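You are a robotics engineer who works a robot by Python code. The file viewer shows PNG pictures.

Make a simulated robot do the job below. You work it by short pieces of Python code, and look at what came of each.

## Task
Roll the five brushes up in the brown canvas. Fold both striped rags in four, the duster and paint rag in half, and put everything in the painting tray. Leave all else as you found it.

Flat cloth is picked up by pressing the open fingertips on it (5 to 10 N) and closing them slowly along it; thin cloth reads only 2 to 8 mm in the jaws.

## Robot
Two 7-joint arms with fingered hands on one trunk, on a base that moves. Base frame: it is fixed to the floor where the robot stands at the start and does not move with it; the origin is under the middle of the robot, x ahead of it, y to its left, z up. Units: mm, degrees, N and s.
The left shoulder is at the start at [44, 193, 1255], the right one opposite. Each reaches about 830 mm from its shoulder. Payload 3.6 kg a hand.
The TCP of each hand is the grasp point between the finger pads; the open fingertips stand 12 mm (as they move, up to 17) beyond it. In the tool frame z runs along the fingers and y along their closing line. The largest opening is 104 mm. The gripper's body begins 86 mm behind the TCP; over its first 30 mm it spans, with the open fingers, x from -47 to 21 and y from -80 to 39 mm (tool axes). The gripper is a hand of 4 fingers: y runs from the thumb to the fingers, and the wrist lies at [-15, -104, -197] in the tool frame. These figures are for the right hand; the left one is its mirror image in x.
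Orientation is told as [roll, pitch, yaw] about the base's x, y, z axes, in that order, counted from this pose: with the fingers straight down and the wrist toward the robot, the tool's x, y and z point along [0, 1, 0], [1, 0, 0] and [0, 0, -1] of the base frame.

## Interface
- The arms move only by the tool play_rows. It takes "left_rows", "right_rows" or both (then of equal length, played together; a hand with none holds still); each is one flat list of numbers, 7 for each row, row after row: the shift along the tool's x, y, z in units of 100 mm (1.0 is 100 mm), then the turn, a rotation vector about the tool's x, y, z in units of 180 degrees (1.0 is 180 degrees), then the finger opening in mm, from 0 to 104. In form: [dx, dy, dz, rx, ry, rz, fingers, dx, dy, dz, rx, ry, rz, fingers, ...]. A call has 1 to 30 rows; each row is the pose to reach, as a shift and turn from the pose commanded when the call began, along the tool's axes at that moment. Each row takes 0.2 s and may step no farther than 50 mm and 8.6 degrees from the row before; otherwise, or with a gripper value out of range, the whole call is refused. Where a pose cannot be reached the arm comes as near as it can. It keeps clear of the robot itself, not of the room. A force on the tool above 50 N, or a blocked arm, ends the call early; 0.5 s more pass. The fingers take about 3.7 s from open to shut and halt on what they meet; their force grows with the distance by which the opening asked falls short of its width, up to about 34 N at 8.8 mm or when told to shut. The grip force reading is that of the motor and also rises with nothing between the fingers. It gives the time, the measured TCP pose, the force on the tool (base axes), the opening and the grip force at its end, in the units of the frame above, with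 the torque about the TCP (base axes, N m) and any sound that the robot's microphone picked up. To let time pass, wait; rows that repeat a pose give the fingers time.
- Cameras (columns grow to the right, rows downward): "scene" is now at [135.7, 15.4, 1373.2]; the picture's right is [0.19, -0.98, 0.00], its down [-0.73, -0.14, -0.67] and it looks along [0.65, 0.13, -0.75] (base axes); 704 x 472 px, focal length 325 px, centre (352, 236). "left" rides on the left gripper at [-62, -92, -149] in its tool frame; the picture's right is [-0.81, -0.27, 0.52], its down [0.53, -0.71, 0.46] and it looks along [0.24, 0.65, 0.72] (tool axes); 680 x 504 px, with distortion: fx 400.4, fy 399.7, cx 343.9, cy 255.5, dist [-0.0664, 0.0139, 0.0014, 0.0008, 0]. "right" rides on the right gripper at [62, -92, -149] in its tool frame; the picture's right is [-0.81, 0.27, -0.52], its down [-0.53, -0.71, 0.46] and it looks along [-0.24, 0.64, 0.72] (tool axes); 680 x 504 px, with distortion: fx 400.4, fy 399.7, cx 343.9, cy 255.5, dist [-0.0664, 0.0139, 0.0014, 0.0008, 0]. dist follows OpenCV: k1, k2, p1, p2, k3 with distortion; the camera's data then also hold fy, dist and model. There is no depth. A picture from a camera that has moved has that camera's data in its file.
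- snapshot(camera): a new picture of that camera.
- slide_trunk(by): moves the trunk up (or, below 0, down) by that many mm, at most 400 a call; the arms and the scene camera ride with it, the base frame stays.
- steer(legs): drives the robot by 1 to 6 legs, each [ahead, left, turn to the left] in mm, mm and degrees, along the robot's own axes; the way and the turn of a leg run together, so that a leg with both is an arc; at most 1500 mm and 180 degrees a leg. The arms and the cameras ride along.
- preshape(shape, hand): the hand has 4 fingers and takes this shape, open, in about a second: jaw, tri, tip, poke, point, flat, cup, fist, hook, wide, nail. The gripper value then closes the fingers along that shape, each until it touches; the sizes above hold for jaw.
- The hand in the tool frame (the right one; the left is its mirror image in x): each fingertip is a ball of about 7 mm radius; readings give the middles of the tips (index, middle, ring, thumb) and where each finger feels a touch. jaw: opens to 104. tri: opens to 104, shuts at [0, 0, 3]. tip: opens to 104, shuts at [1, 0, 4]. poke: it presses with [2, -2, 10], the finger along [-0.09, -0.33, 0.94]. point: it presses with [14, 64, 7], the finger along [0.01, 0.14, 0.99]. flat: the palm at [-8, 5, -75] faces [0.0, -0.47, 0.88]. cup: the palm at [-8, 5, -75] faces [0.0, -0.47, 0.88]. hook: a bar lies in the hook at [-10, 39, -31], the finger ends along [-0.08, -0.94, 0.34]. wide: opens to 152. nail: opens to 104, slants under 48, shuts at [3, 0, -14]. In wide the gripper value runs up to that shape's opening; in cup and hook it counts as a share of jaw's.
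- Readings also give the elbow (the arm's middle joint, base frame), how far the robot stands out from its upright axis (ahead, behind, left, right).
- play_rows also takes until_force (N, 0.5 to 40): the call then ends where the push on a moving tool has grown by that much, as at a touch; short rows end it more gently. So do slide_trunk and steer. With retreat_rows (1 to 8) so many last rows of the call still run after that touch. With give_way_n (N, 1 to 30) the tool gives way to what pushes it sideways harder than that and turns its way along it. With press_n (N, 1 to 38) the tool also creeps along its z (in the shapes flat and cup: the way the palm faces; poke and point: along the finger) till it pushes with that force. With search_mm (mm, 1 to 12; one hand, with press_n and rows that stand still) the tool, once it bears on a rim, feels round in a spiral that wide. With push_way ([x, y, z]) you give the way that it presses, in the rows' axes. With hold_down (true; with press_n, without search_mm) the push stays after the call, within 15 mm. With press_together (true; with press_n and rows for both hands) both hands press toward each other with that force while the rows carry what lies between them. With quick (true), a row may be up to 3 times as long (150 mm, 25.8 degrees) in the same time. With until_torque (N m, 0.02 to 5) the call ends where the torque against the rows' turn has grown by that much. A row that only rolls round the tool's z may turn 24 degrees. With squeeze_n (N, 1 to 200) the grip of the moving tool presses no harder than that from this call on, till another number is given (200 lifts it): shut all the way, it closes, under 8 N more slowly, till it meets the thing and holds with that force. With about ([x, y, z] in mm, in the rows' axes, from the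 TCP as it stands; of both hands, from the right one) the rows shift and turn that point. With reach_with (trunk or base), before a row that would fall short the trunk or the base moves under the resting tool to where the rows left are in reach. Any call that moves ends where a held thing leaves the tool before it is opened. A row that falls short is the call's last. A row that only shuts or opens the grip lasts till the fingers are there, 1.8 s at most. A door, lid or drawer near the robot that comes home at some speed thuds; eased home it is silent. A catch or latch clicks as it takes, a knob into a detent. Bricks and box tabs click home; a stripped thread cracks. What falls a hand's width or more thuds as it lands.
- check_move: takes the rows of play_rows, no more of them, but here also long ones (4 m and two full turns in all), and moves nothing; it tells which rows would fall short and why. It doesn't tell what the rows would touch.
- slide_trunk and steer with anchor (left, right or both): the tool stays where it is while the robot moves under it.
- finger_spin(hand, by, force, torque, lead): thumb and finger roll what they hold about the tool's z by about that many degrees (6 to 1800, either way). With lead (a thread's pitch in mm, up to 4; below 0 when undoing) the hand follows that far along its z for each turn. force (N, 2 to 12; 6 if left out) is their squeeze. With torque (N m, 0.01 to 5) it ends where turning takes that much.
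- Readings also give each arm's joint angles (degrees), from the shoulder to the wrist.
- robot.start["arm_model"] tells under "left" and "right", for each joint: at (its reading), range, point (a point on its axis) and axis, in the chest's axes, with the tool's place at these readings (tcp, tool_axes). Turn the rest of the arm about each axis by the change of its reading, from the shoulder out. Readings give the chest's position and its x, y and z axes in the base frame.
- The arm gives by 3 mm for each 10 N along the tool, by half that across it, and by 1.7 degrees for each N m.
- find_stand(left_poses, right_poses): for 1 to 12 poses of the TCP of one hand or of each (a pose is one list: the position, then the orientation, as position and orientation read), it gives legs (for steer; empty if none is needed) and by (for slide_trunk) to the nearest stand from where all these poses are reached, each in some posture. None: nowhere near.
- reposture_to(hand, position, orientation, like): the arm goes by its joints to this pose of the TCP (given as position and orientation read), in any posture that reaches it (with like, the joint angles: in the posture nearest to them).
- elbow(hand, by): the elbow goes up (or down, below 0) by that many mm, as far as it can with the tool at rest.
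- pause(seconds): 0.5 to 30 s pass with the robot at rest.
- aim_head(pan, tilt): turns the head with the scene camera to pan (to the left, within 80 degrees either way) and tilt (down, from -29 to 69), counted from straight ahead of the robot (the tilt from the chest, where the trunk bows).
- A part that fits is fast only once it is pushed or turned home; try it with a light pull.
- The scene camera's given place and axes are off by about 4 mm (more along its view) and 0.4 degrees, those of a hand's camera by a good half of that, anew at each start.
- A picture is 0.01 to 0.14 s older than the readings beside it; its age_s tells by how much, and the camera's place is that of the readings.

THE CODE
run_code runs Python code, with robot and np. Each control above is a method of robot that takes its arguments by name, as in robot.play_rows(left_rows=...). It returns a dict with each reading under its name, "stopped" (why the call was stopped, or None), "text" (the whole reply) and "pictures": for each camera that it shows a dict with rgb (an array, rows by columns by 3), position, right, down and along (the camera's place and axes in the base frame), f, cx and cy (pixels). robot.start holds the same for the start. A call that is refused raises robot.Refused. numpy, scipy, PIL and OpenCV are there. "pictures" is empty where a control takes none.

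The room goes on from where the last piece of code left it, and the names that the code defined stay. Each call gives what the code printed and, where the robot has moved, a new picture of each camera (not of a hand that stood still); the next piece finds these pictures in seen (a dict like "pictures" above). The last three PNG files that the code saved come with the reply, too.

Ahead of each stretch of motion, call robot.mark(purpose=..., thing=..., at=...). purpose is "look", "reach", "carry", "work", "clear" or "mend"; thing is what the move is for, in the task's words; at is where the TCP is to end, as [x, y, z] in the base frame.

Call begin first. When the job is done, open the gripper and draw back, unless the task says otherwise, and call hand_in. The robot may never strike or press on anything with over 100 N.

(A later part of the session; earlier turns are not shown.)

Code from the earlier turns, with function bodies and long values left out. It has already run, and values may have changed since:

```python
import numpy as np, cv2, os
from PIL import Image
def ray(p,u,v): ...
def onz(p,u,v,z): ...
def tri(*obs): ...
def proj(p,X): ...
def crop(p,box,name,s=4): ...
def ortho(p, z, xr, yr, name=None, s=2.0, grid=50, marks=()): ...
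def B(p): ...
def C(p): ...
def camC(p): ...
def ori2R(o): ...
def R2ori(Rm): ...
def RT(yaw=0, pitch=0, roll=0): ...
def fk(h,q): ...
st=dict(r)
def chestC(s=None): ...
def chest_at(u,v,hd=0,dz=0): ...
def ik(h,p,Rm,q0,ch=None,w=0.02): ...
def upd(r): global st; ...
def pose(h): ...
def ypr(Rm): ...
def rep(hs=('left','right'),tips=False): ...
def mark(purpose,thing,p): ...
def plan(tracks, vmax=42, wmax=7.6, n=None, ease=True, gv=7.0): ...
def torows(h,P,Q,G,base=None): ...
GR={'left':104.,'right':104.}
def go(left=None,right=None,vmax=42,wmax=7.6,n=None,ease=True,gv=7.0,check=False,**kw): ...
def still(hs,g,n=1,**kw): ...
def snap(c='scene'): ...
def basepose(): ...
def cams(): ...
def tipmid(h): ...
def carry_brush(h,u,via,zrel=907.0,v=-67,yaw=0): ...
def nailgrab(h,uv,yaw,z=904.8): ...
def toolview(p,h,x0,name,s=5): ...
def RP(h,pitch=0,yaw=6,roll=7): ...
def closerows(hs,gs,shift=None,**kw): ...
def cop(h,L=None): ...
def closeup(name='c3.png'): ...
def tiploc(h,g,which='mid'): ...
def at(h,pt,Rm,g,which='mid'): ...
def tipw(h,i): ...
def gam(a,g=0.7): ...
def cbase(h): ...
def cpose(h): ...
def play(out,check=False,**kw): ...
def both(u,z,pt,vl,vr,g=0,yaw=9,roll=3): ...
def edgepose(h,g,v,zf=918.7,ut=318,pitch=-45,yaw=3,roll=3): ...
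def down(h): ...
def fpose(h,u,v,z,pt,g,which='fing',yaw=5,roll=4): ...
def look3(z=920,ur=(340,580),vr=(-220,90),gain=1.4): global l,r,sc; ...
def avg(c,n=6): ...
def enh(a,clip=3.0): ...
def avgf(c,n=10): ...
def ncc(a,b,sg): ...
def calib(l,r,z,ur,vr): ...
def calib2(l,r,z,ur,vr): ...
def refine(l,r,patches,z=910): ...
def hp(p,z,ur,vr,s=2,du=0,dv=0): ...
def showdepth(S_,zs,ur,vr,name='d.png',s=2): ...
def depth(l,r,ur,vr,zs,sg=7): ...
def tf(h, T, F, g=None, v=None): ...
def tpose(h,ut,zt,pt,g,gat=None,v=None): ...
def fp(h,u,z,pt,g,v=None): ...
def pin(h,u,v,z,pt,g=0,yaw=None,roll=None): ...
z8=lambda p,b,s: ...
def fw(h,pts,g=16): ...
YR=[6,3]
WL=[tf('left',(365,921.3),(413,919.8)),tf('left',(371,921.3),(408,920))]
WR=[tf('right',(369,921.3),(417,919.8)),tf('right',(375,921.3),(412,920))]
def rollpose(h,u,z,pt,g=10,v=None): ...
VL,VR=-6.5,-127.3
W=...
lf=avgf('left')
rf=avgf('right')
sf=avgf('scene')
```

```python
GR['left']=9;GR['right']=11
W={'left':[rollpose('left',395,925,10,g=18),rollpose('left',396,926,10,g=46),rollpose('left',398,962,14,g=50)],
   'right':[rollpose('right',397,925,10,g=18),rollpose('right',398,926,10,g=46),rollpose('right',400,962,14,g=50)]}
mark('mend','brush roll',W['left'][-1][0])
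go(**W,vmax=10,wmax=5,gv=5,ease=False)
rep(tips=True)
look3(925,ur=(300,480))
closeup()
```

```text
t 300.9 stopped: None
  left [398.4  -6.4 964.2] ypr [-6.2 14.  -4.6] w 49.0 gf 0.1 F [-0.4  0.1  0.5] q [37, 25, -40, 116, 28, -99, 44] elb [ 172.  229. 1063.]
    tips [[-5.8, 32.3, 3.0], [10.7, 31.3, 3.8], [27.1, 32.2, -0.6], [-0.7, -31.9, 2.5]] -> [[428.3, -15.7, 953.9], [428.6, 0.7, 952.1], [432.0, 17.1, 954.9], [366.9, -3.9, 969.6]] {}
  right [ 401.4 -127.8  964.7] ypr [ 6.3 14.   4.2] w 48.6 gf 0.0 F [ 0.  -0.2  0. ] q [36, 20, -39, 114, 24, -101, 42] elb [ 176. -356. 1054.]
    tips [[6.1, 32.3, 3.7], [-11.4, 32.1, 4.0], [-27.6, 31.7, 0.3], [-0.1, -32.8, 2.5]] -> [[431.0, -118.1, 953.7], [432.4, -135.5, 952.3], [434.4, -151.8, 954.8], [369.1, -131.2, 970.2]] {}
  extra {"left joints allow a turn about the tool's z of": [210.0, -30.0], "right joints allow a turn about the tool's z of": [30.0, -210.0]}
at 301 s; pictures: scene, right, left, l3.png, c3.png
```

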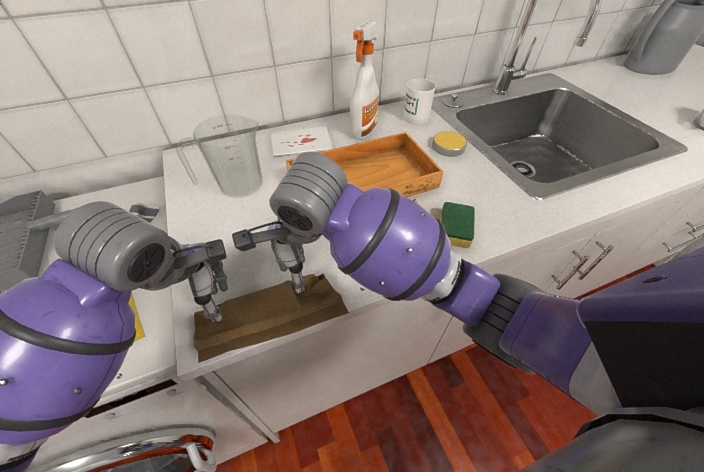

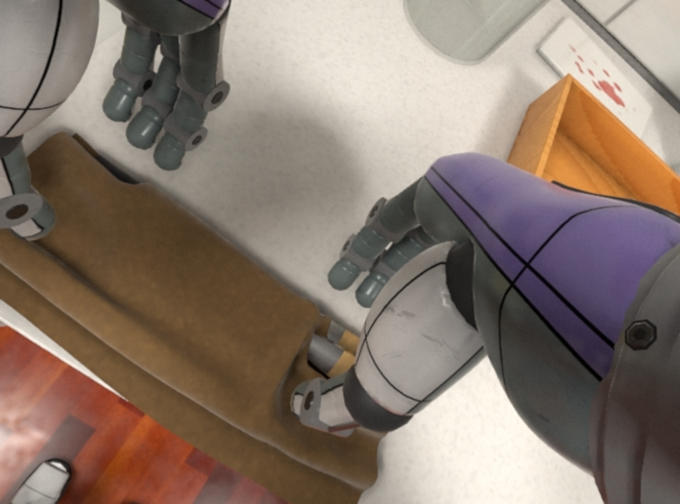

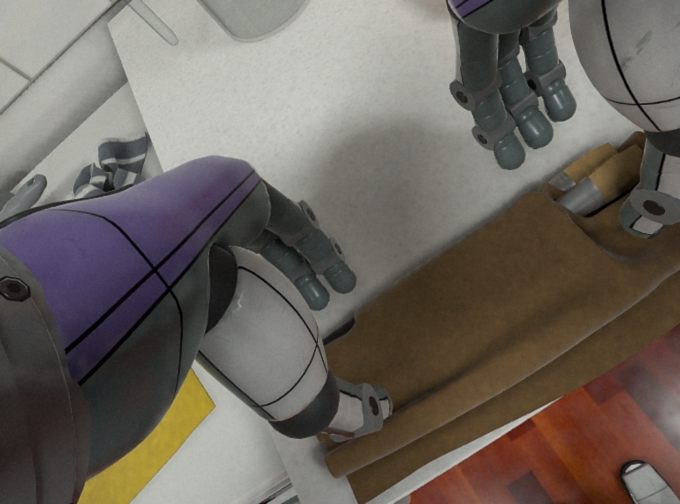

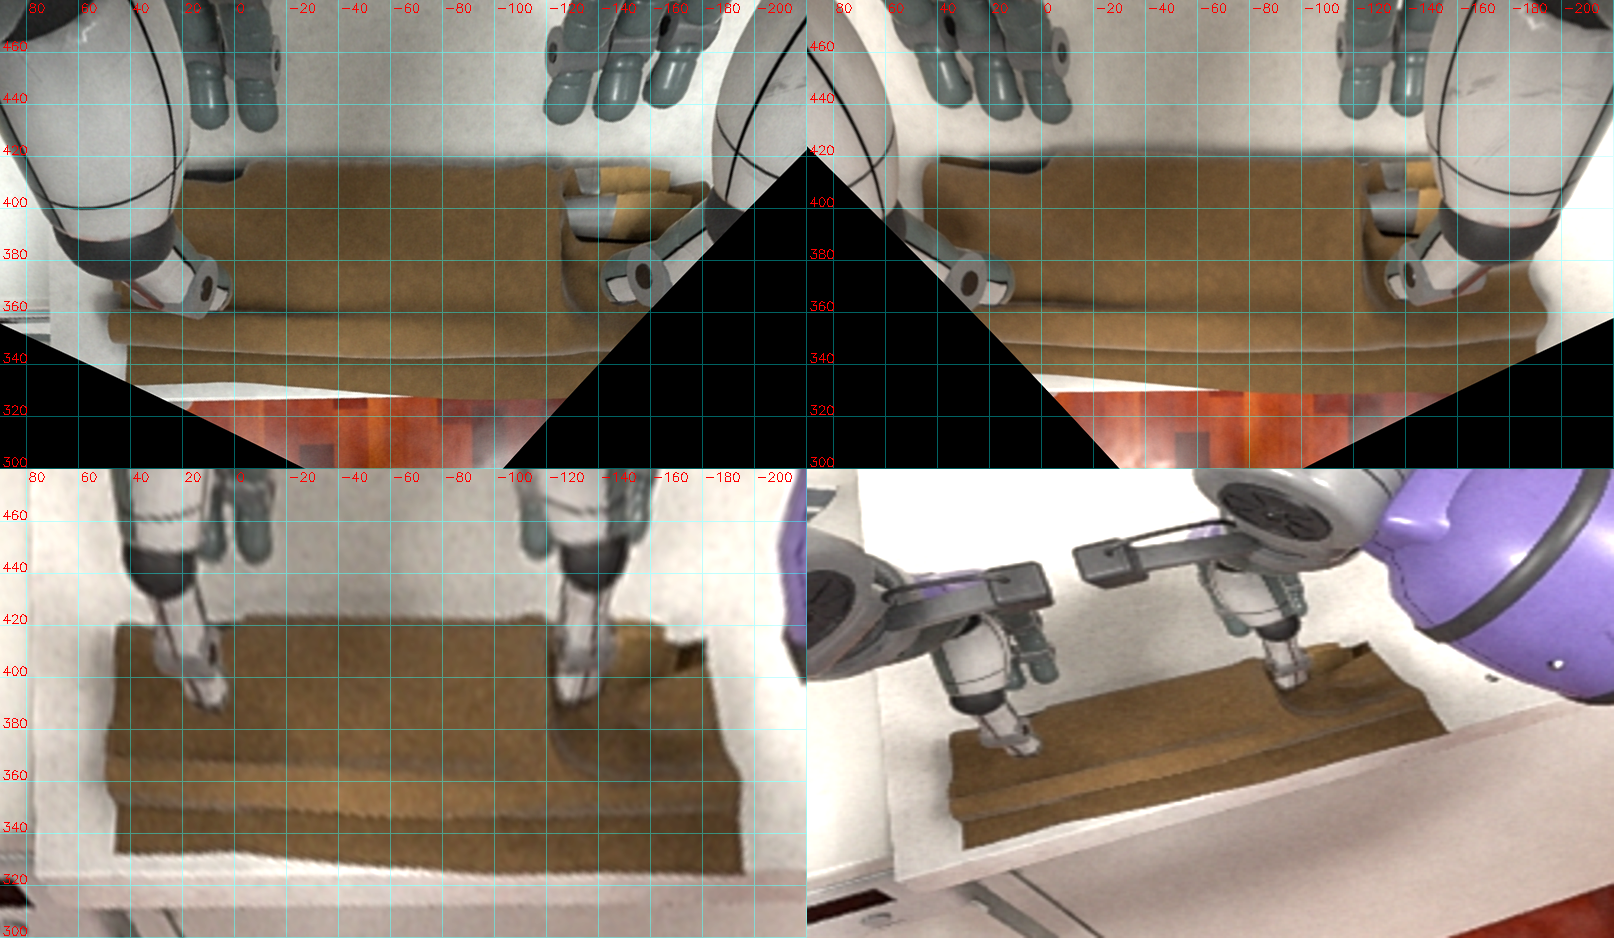

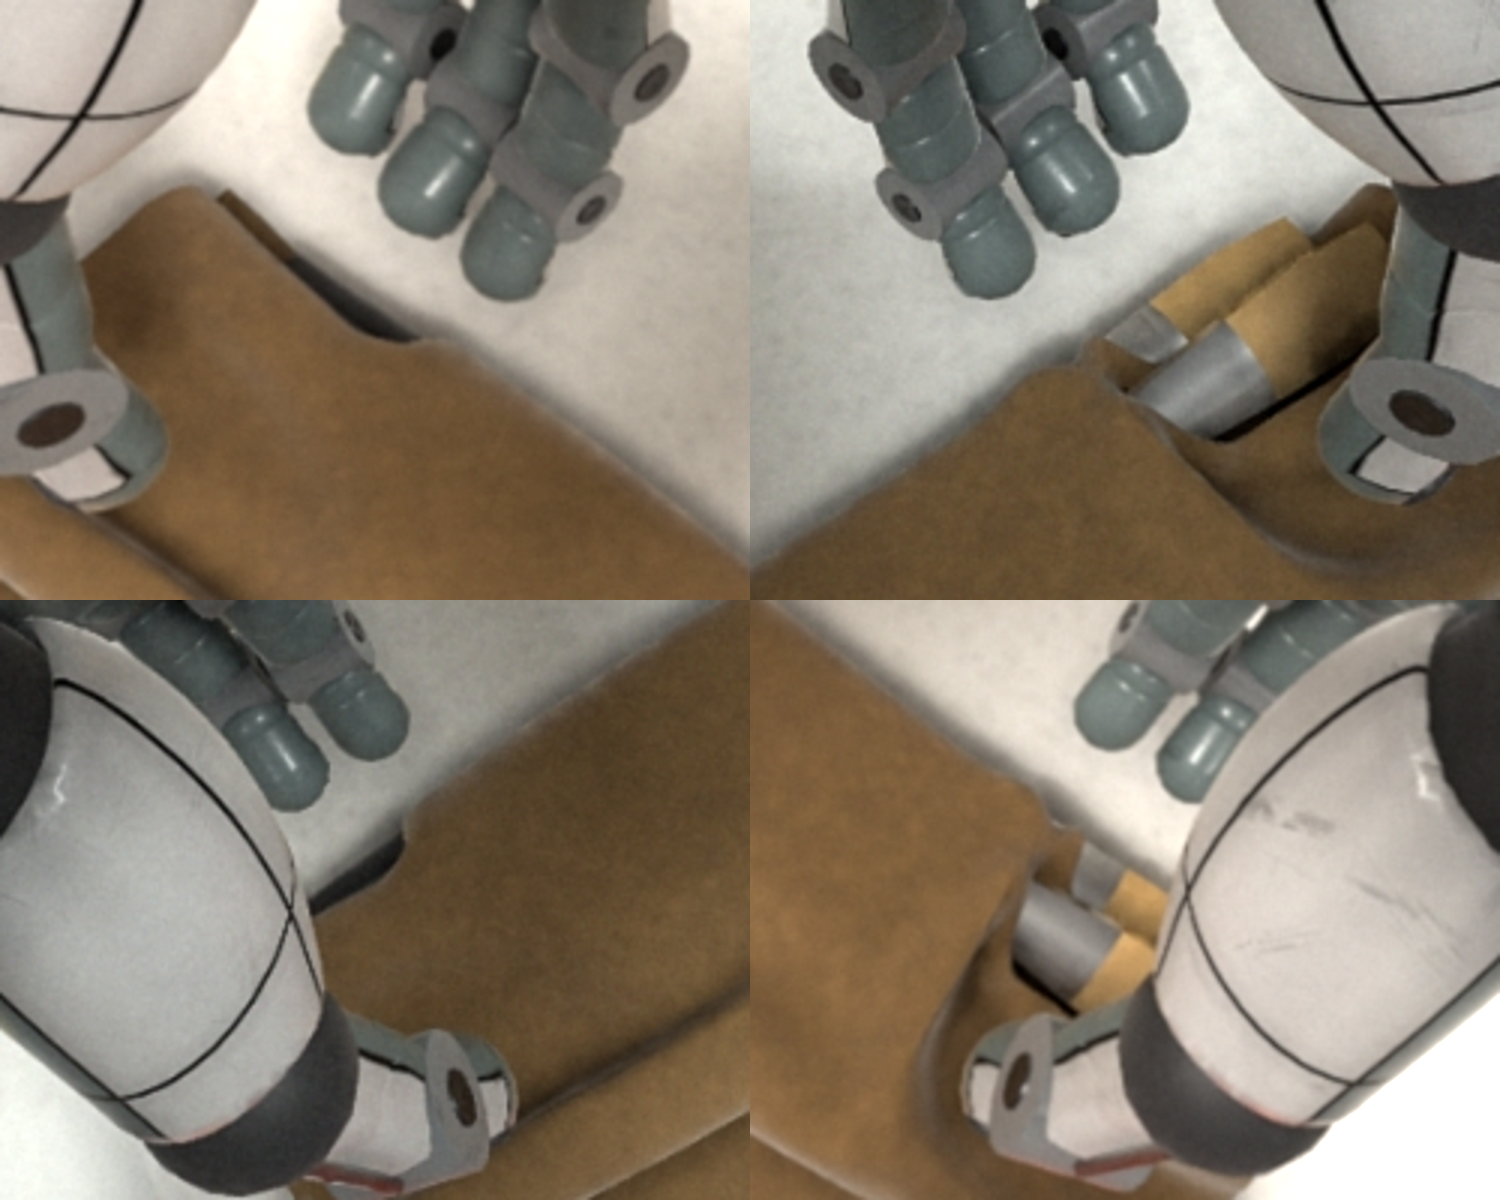

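```python
lf=avgf('left');rf=avgf('right');sf=avgf('scene')
rf2=refine(lf,rf,[(470,-40),(470,-65),(470,-90),(520,-40),(520,-65),(520,-95),(570,-65)])
def grid8(p,b,s):
    a=z8(p,b,s).copy()
    for u in range((b[0]//10+1)*10,b[2],10):
        cv2.line(a,(int((u-b[0]+.5)*s),0),(int((u-b[0]+.5)*s),8),(255,0,0),1)
        if u%20==0: cv2.putText(a,str(u),(int((u-b[0])*s)-12,22),0,0.45,(255,0,0),1)
    for v in range((b[1]//10+1)*10,b[3],10):
        cv2.line(a,(0,int((v-b[1]+.5)*s)),(8,int((v-b[1]+.5)*s)),(255,0,0),1)
        if v%20==0: cv2.putText(a,str(v),(10,int((v-b[1])*s)+5),0,0.45,(255,0,0),1)
    return a
Image.fromarray(np.hstack([grid8(lf,(530,120,660,230),7),grid8(rf,(290,290,420,400),7)])).save('a.png')
Image.fromarray(np.hstack([grid8(rf,(20,110,170,220),7),grid8(lf,(280,290,390,400),7)])).save('b.png')
Image.fromarray(grid8(sf,(270,260,360,325),14)).save('c.png')
print(tri((lf,588.3,177.3),(rf2,344,350)),tri((lf,607.7,203.3),(rf2,328.3,375)),tri((lf,563.3,170.7),(rf2,344,330)))
```

```text
7 patches [-0.1   1.28  1.8  -0.87 -0.79 -0.56] 0.1
(array([ 401.9, -142.5,  934.8]), [0.4, 0.4]) (array([ 389.1, -145.6,  921.6]), [0.5, 0.5]) (array([ 412.6, -138. ,  931.6]), [0.2, 0.2])
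at 301 s; pictures: a.png, b.png, c.png
```

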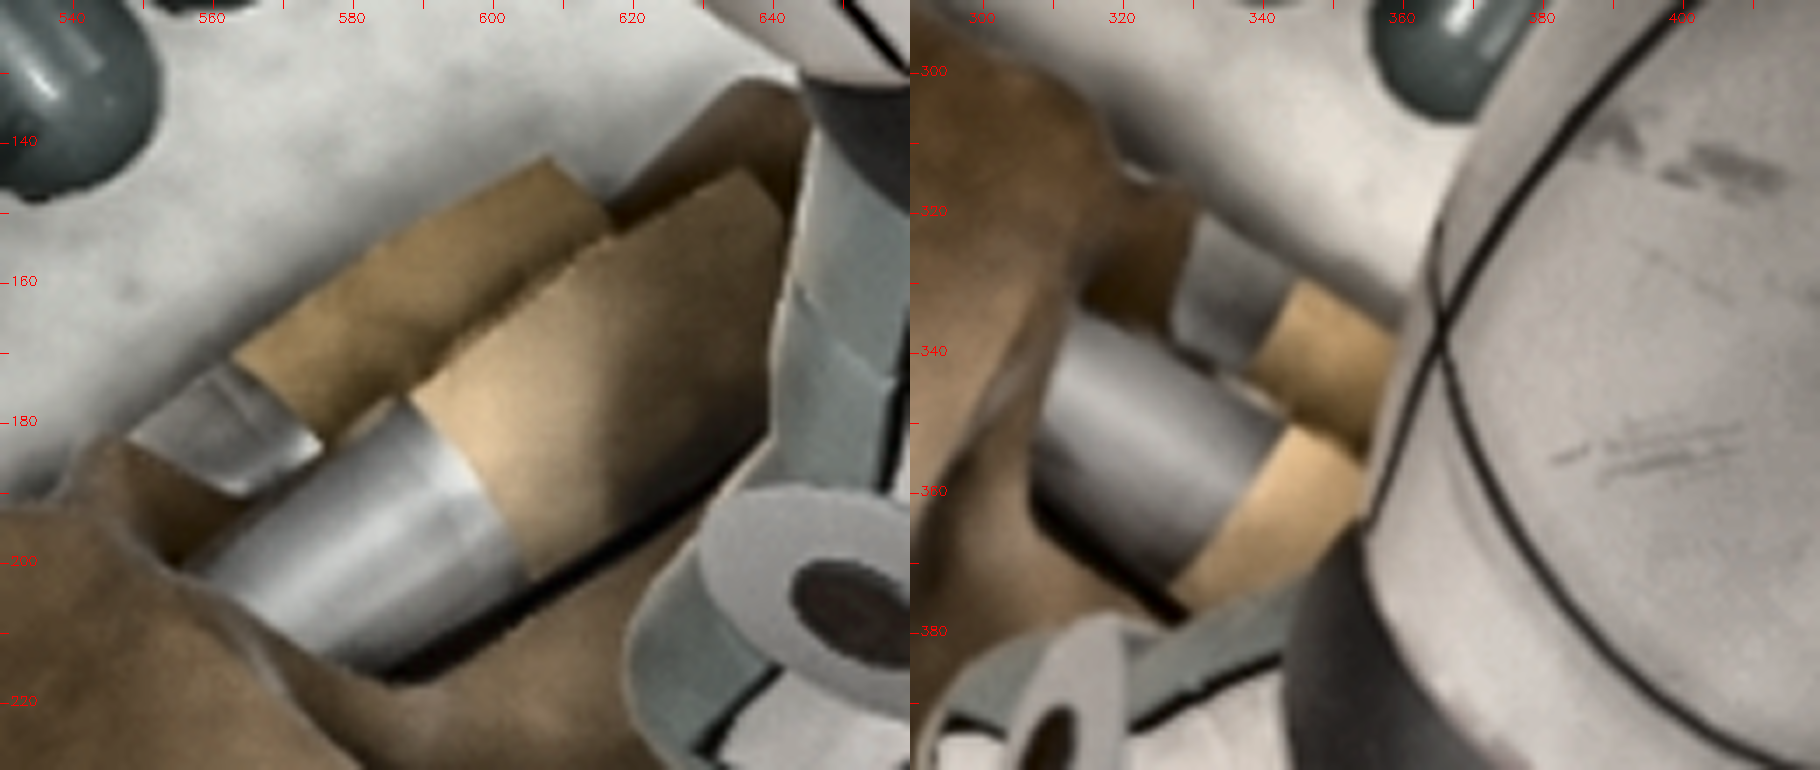

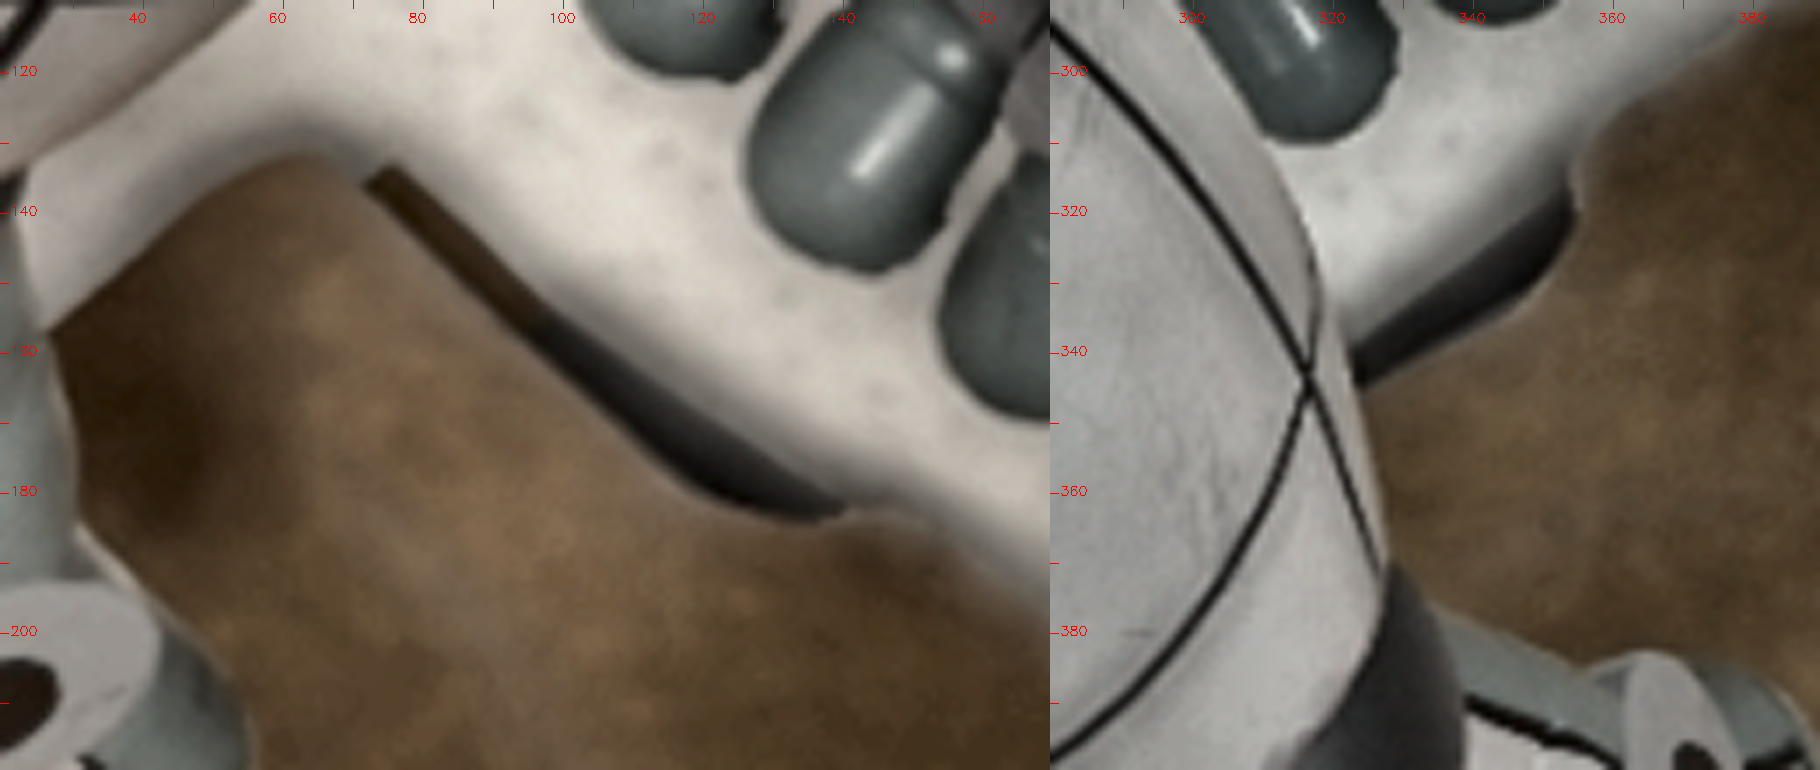

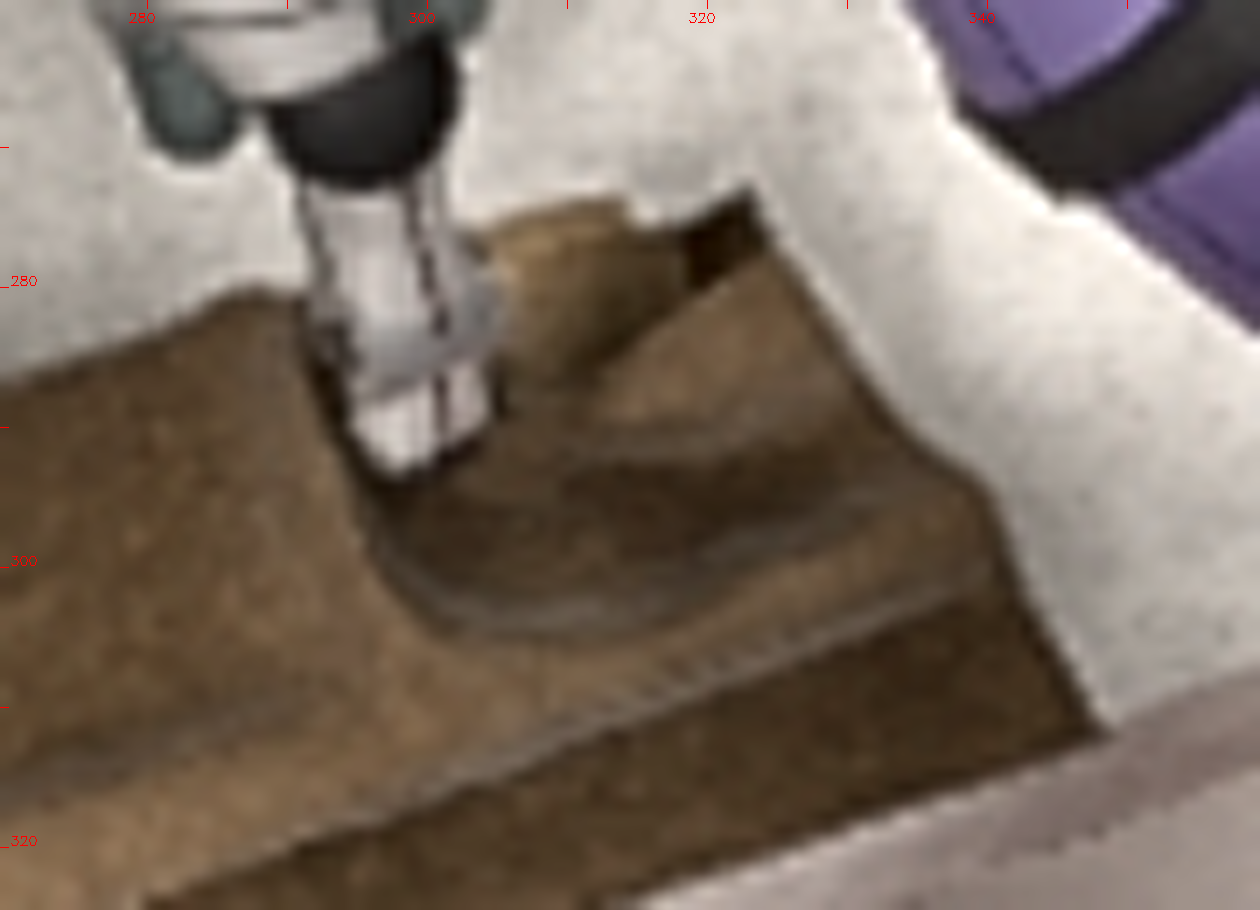

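```python
mark('mend','brushes',(402,-182,935))
upd(robot.preshape(shape='poke',hand='left'));upd(robot.preshape(shape='poke',hand='right'))
rep(tips=True)
print(st['left_gripper_width'],st['right_gripper_width'])
for px in[(75.5,133.5),(97,154)]:
    for z in(914,920): print(px,z,onz(rf2,*px,z).round(1))
for px in[(607.5,142.5),(617,151),(635.5,143.5),(641,150)]:
    for z in(924,932): print(px,z,onz(lf,*px,z).round(1))
```

```text
t 304.1 stopped: None
  left [398.3  -6.5 964.2] ypr [-6.2 14.  -4.5] w 0.0 gf 0.0 F [-0.3 -0.1  0.5] q [37, 25, -40, 116, 28, -99, 44] elb [ 173.  228. 1064.]
    tips [[-3.1, 1.4, 3.1], [8.2, -4.4, -47.1], [25.2, -7.5, -55.8], [-6.5, -3.8, -41.5]] -> [[398.6, -9.9, 961.1], [406.5, 4.6, 1010.2], [407.1, 22.2, 1018.1], [404.3, -10.4, 1005.8]] {}
  right [ 401.1 -127.8  964.7] ypr [ 6.3 14.   4.3] w 0.0 gf 0.0 F [ 0.  -0.2  0.2] q [36, 20, -39, 114, 24, -101, 42] elb [ 176. -356. 1054.]
    tips [[0.7, 12.9, 6.6], [-8.6, -2.5, -42.6], [-25.0, -6.0, -51.7], [37.0, 38.8, -30.7]] -> [[411.9, -125.4, 955.2], [410.1, -138.7, 1005.9], [410.5, -155.8, 1014.4], [442.8, -88.4, 987.7]] {}
0.0 0.0
(75.5, 133.5) 914 [420.1  44.2 914. ]
(75.5, 133.5) 920 [418.   40.7 920. ]
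(97, 154) 914 [417.8  27.9 914. ]
(97, 154) 920 [415.8  24.8 920. ]
(607.5, 142.5) 924 [ 414.3 -167.8  924. ]
(607.5, 142.5) 932 [ 411.5 -163.3  932. ]
(617, 151) 924 [ 407.6 -167.5  924. ]
(617, 151) 932 [ 405.  -163.1  932. ]
(635.5, 143.5) 924 [ 405.2 -176.6  924. ]
(635.5, 143.5) 932 [ 402.7 -171.8  932. ]
(641, 150) 924 [ 400.7 -175.8  924. ]
(641, 150) 932 [ 398.4 -171.   932. ]
at 304 s; pictures: scene, right, left
```

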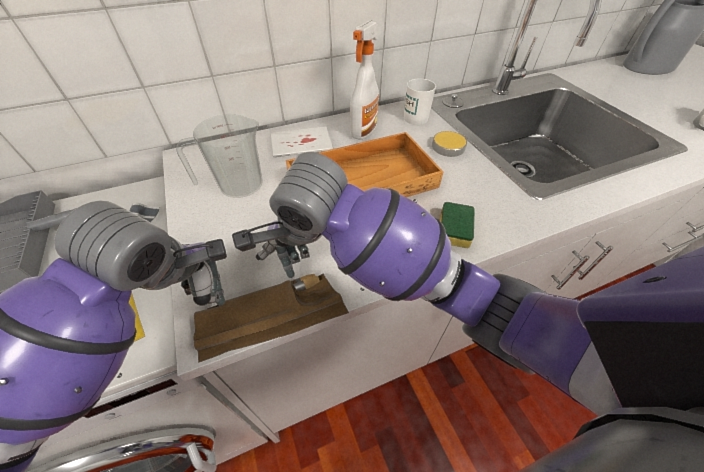

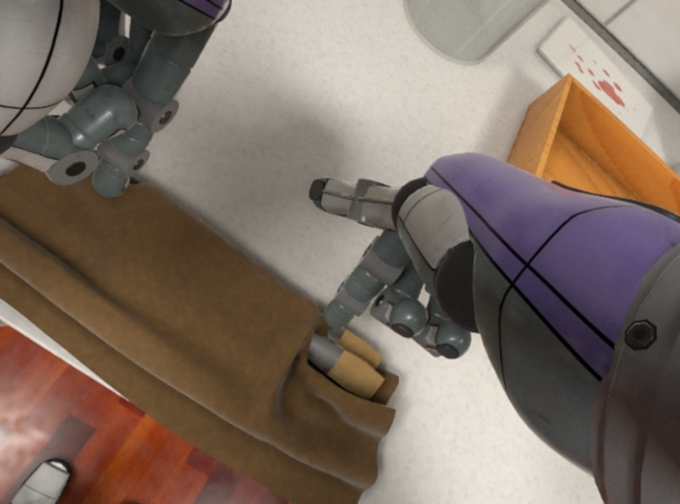

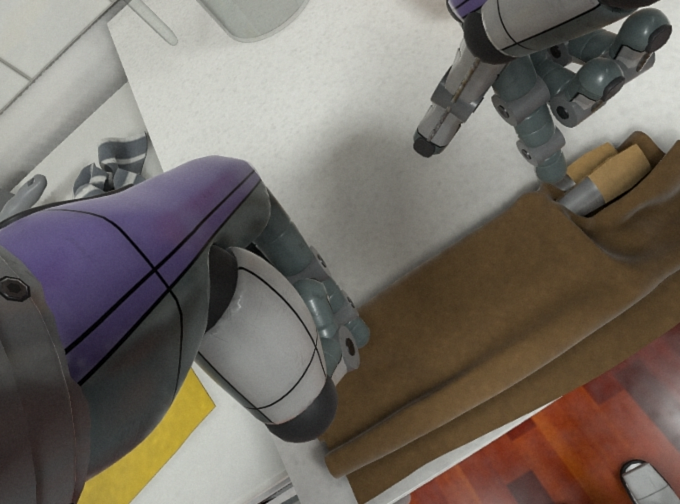

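```python
GR['left']=GR['right']=0
def pk(h,u,v,z,pt=12,yaw=6,roll=3):
    Rm=RP(h,pt,yaw,roll);o=np.array([3.1 if h=='right' else -3.1,1.4,3.1]);return (np.array([u,v,z])-Rm@o,Rm,0)
WL=[pk('left',415,40,955,16),pk('left',420,57,938,18),pk('left',419.5,57,920,18)]
WR=[pk('right',402,-168,958),pk('right',402,-186,948),pk('right',402,-185,940)]
mark('mend','brushes',WR[-1][0])
go(left=WL,right=WR,vmax=16)
rep(tips=True)
lf=avgf('left');rf=avgf('right')
Image.fromarray(np.hstack([grid8(lf,(260,250,440,430),5),grid8(rf,(250,250,430,430),5)])).save('a.png')
```

```text
t 306.2 stopped: None
  left [420.1  60.4 923.5] ypr [-6.5 17.8 -5.1] w 0.0 gf 0.1 F [-0.2  0.1  0.8] q [35, 31, -34, 106, 34, -90, 34] elb [ 156.  261. 1071.]
    tips [[-3.1, 1.4, 3.1], [8.2, -4.4, -47.1], [25.2, -7.5, -55.8], [-6.5, -3.8, -41.5]] -> [[420.2, 57.1, 920.4], [431.3, 71.6, 968.8], [432.6, 89.3, 976.6], [428.9, 56.6, 964.6]] {}
  right [ 401.2 -189.   943.1] ypr [ 6.3 12.1  4.2] w 0.0 gf 0.1 F [-0.  -0.1  0. ] q [30, 28, -33, 116, 26, -93, 38] elb [ 142. -405. 1055.]
    tips [[2.4, 1.3, 3.2], [-9.3, -3.1, -46.9], [-24.6, -7.2, -54.7], [5.8, -3.4, -40.8]] -> [[401.6, -186.4, 939.9], [409.2, -200.9, 988.8], [408.3, -217.0, 996.2], [406.2, -185.7, 984.0]] {}
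  extra {"left joints allow a turn about the tool's z of": [130.0, -150.0], "right joints allow a turn about the tool's z of": [40.0, -210.0]}
at 306 s; pictures: scene, right, left, a.png
```

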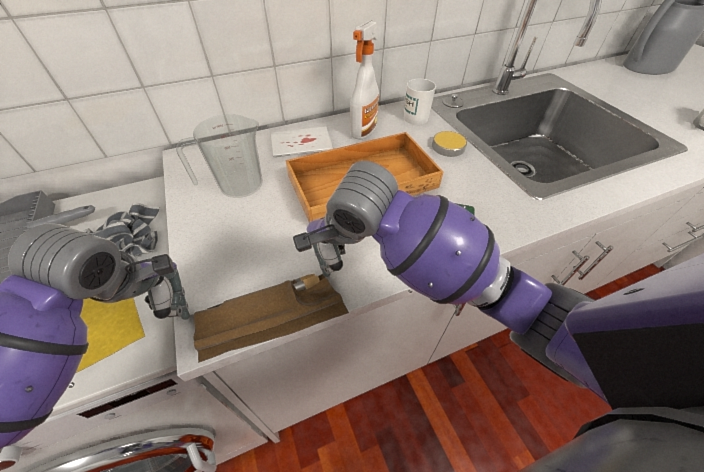

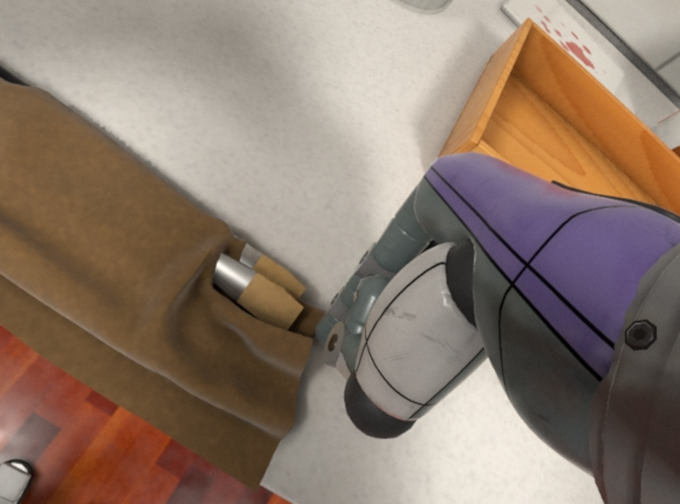

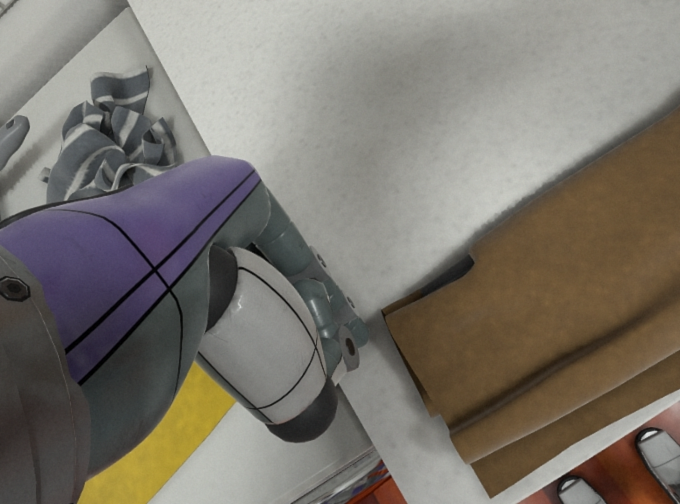

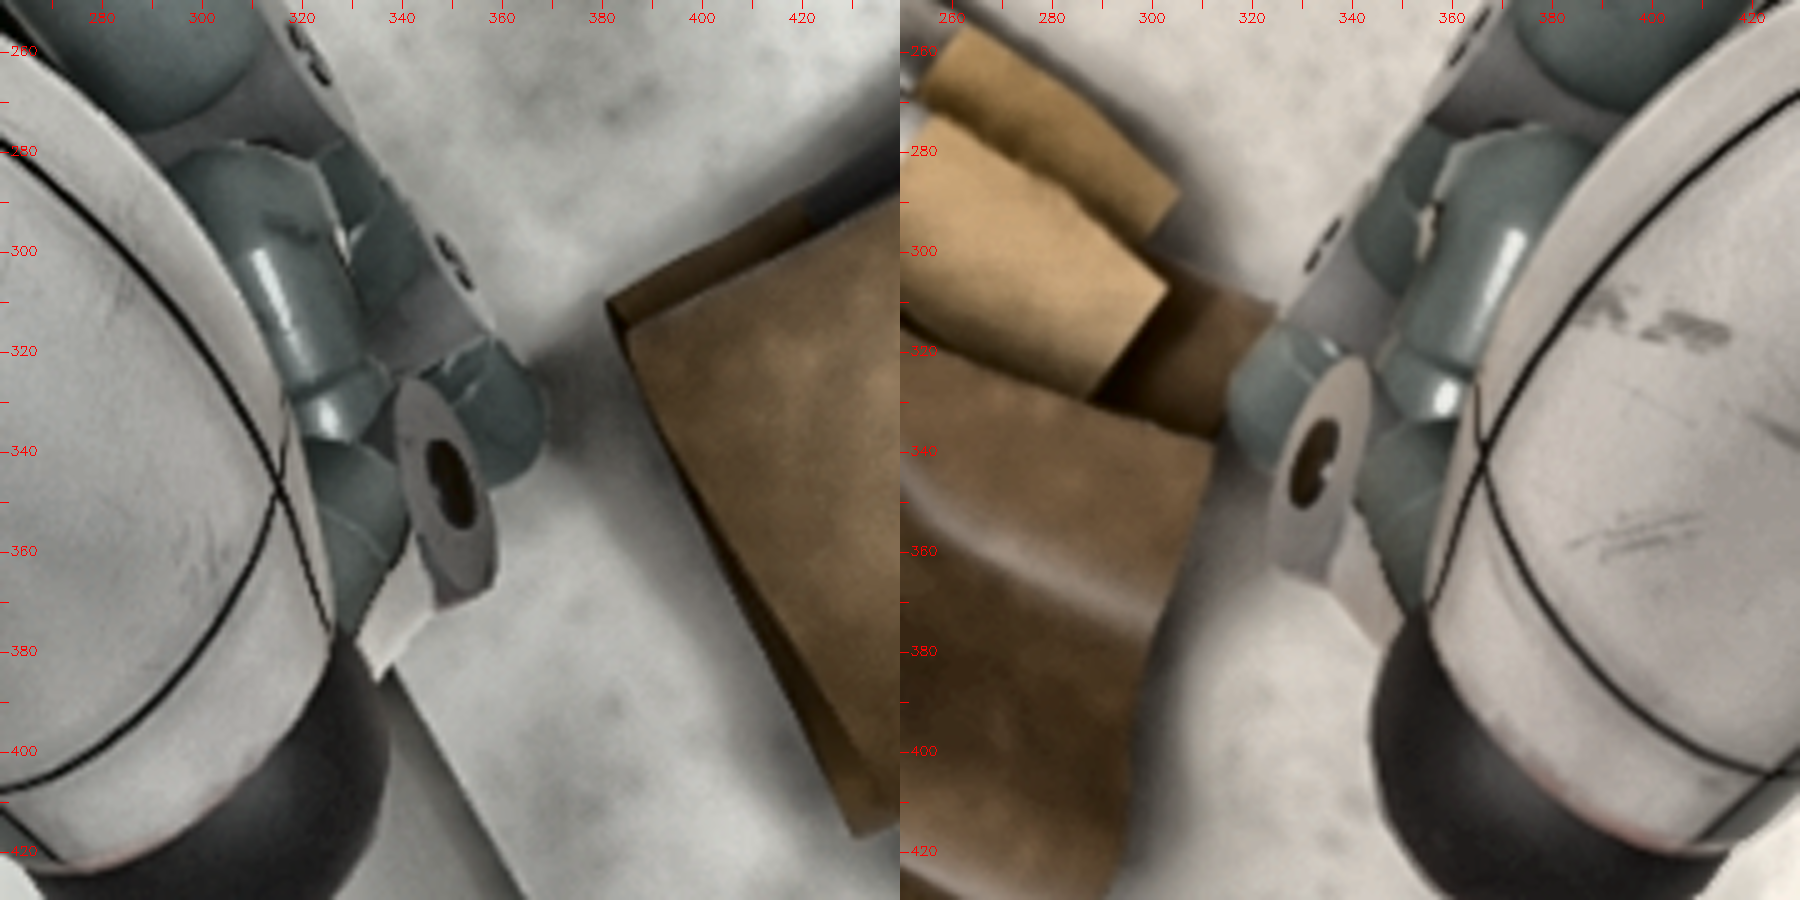

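```python
for nm,p,px in[('nearhead far corner',rf,(303,307)),('nearhead near corner',rf,(287,329.5)),('farhead far corner',rf,(305.5,288)),('farhead near',rf,(297,299)),('left',lf,(381,310)),('cloth corner L',lf,(385,316))]:
    print(nm,[onz(p,*px,z).round(1).tolist() for z in(914,920,924,928,932)])
```

```text
nearhead far corner [[411.7, -172.5, 914.0], [409.5, -171.7, 920.0], [408.0, -171.1, 924.0], [406.5, -170.6, 928.0], [405.0, -170.0, 932.0]]
nearhead near corner [[396.8, -171.7, 914.0], [395.1, -170.9, 920.0], [393.9, -170.4, 924.0], [392.7, -169.8, 928.0], [391.5, -169.3, 932.0]]
farhead far corner [[421.4, -168.2, 914.0], [418.8, -167.5, 920.0], [417.2, -167.0, 924.0], [415.5, -166.5, 928.0], [413.8, -166.1, 932.0]]
farhead near [[413.5, -167.5, 914.0], [411.2, -166.8, 920.0], [409.6, -166.4, 924.0], [408.1, -165.9, 928.0], [406.6, -165.5, 932.0]]
left [[420.4, 43.4, 914.0], [418.9, 42.5, 920.0], [417.8, 41.9, 924.0], [416.8, 41.3, 928.0], [415.7, 40.8, 932.0]]
cloth corner L [[417.0, 43.3, 914.0], [415.5, 42.4, 920.0], [414.5, 41.9, 924.0], [413.6, 41.3, 928.0], [412.6, 40.7, 932.0]]
at 306 s; pictures: none, as the robot has not moved
```

```python
WL=[pk('left',419,54,918.3,18),pk('left',419,50,918.3,18),pk('left',418.5,32,918.3,18)]
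WR=[pk('right',405,-182,932),pk('right',405,-176,929.5),pk('right',405,-156,929.5)]
mark('mend','brushes',WR[-1][0])
go(left=WL,right=WR,vmax=4,ease=False)
rep(tips=True)
look3(925,ur=(300,480))
```

```text
t 308.4 stopped: None
  left [418.6  37.9 921.4] ypr [-6.  17.8 -4.6] w 0.0 gf 0.1 F [0.2 7.4 1.5] q [35, 28, -37, 106, 32, -91, 37] elb [ 162.  245. 1066.]
    tips [[-2.5, 0.7, 3.3], [8.2, -4.4, -47.1], [25.2, -7.5, -55.8], [-6.5, -3.8, -41.5]] -> [[418.1, 35.2, 918.2], [429.8, 48.8, 966.8], [430.9, 66.4, 974.7], [427.5, 33.8, 962.4]] {'left_touch': [[-3.6, 1.6, 2.9], None, None, None]}
  right [ 405.4 -161.5  933. ] ypr [ 5.6 12.   4.3] w 0.0 gf 0.0 F [-0.5 -7.5  0.4] q [31, 24, -36, 114, 22, -93, 40] elb [ 148. -383. 1048.]
    tips [[2.4, 1.3, 3.2], [-9.3, -3.1, -46.9], [-24.6, -7.2, -54.7], [5.8, -3.4, -40.8]] -> [[405.8, -158.8, 929.8], [413.2, -173.6, 978.7], [412.1, -189.6, 986.0], [410.3, -158.3, 973.9]] {'right_touch': [[4.9, 7.1, 6.2], None, None, None]}
  extra {"left joints allow a turn about the tool's z of": [140.0, -150.0], "right joints allow a turn about the tool's z of": [40.0, -210.0]}
at 309 s; pictures: scene, right, left, l3.png
```

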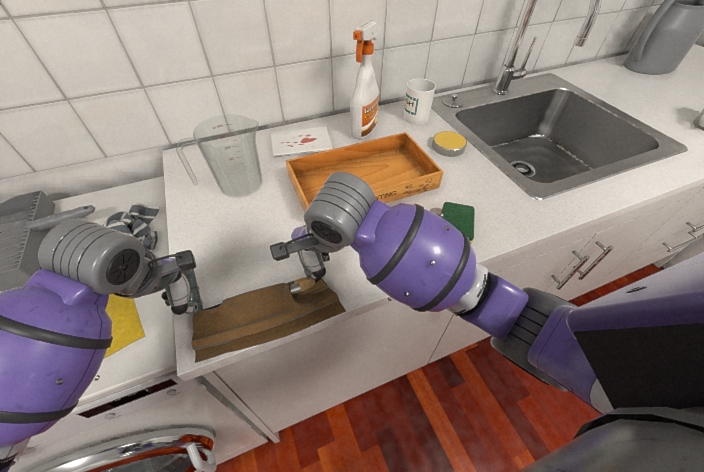

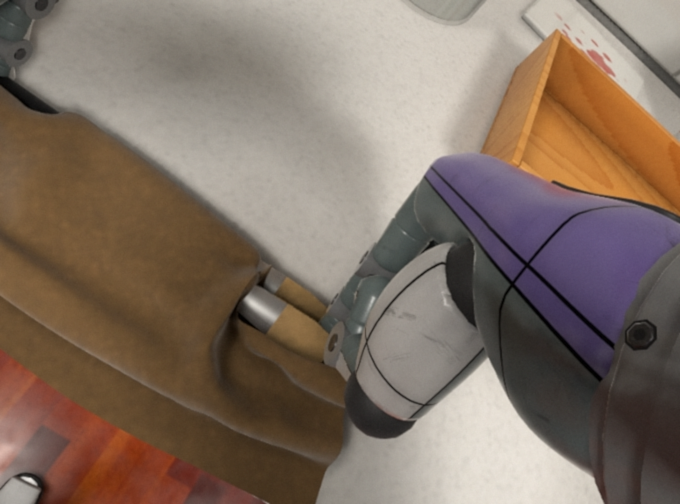

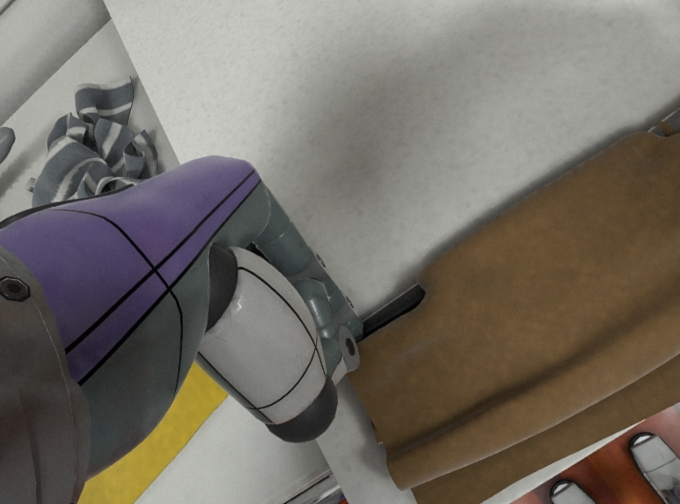

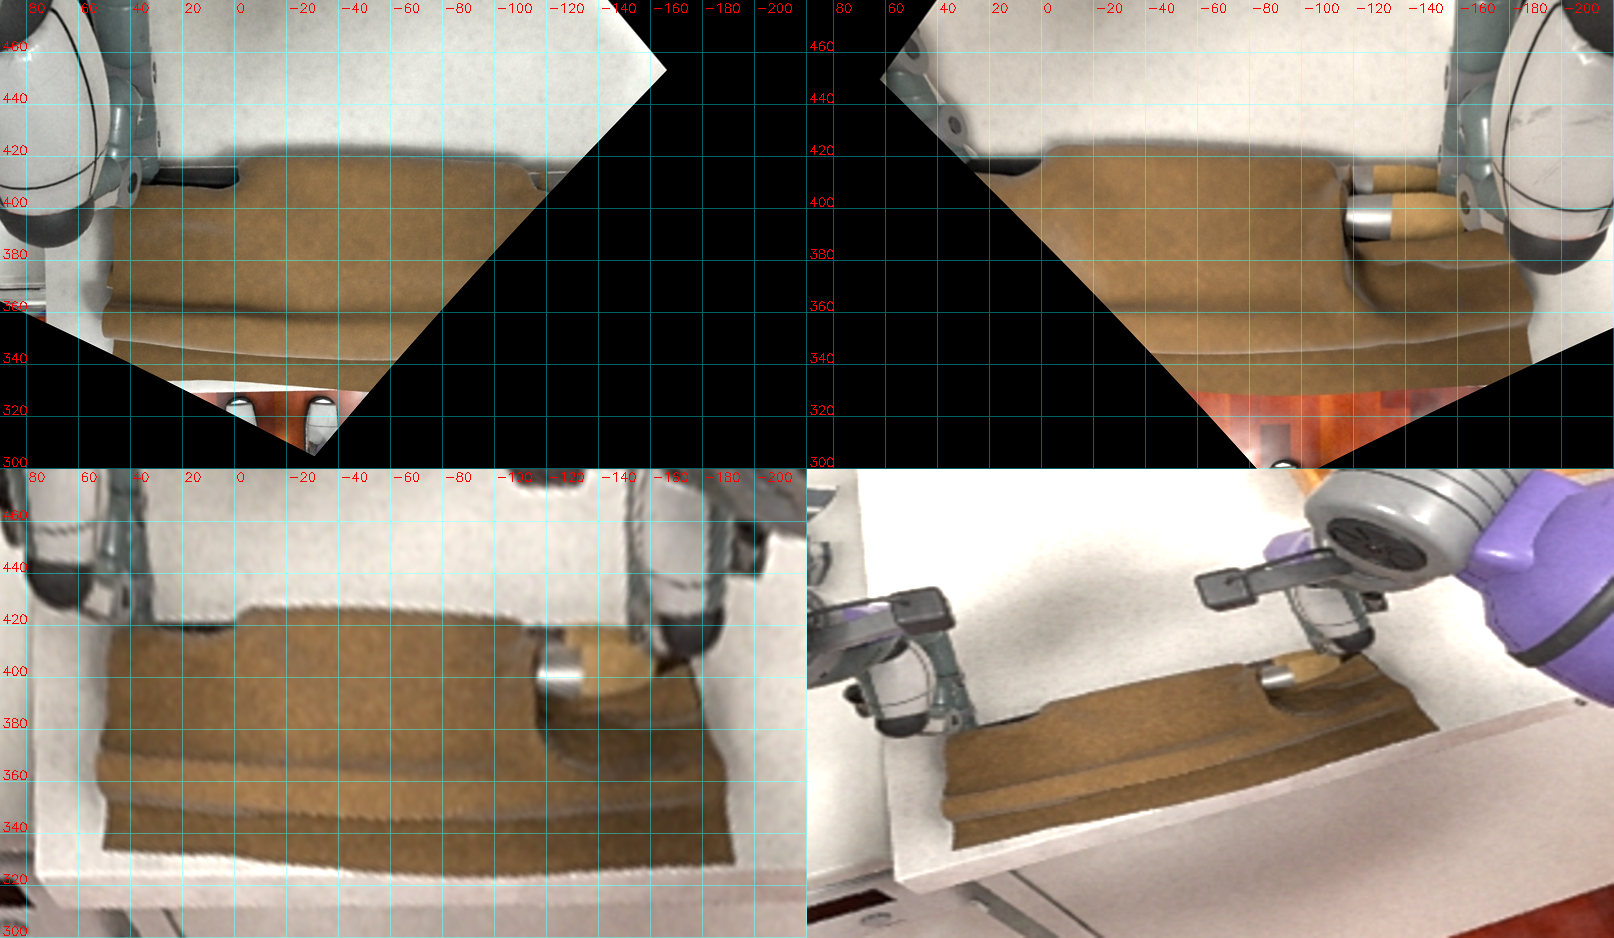

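```python
import inspect
rep(['left','right'])
```

```text
t 308.4 stopped: None
  left [418.6  37.9 921.4] ypr [-6.  17.8 -4.6] w 0.0 gf 0.1 F [0.2 7.4 1.5] q [35, 28, -37, 106, 32, -91, 37] elb [ 162.  245. 1066.]
  right [ 405.4 -161.5  933. ] ypr [ 5.6 12.   4.3] w 0.0 gf 0.0 F [-0.5 -7.5  0.4] q [31, 24, -36, 114, 22, -93, 40] elb [ 148. -383. 1048.]
  extra {"left joints allow a turn about the tool's z of": [140.0, -150.0], "right joints allow a turn about the tool's z of": [40.0, -210.0]}
at 309 s; pictures: none, as the robot has not moved
```

```python
sc=avgf('scene');l=avgf('left');r=avgf('right')
Image.fromarray(sc['rgb'].astype(np.uint8)).resize((1408,944),Image.BICUBIC).save('s.png')
Image.fromarray(np.clip(l['rgb']*1.2,0,255).astype(np.uint8)).resize((1360,1008),Image.BICUBIC).save('l.png')
Image.fromarray(np.clip(r['rgb']*1.2,0,255).astype(np.uint8)).resize((1360,1008),Image.BICUBIC).save('r.png')
```

```text
at 309 s; pictures: s.png, l.png, r.png
```

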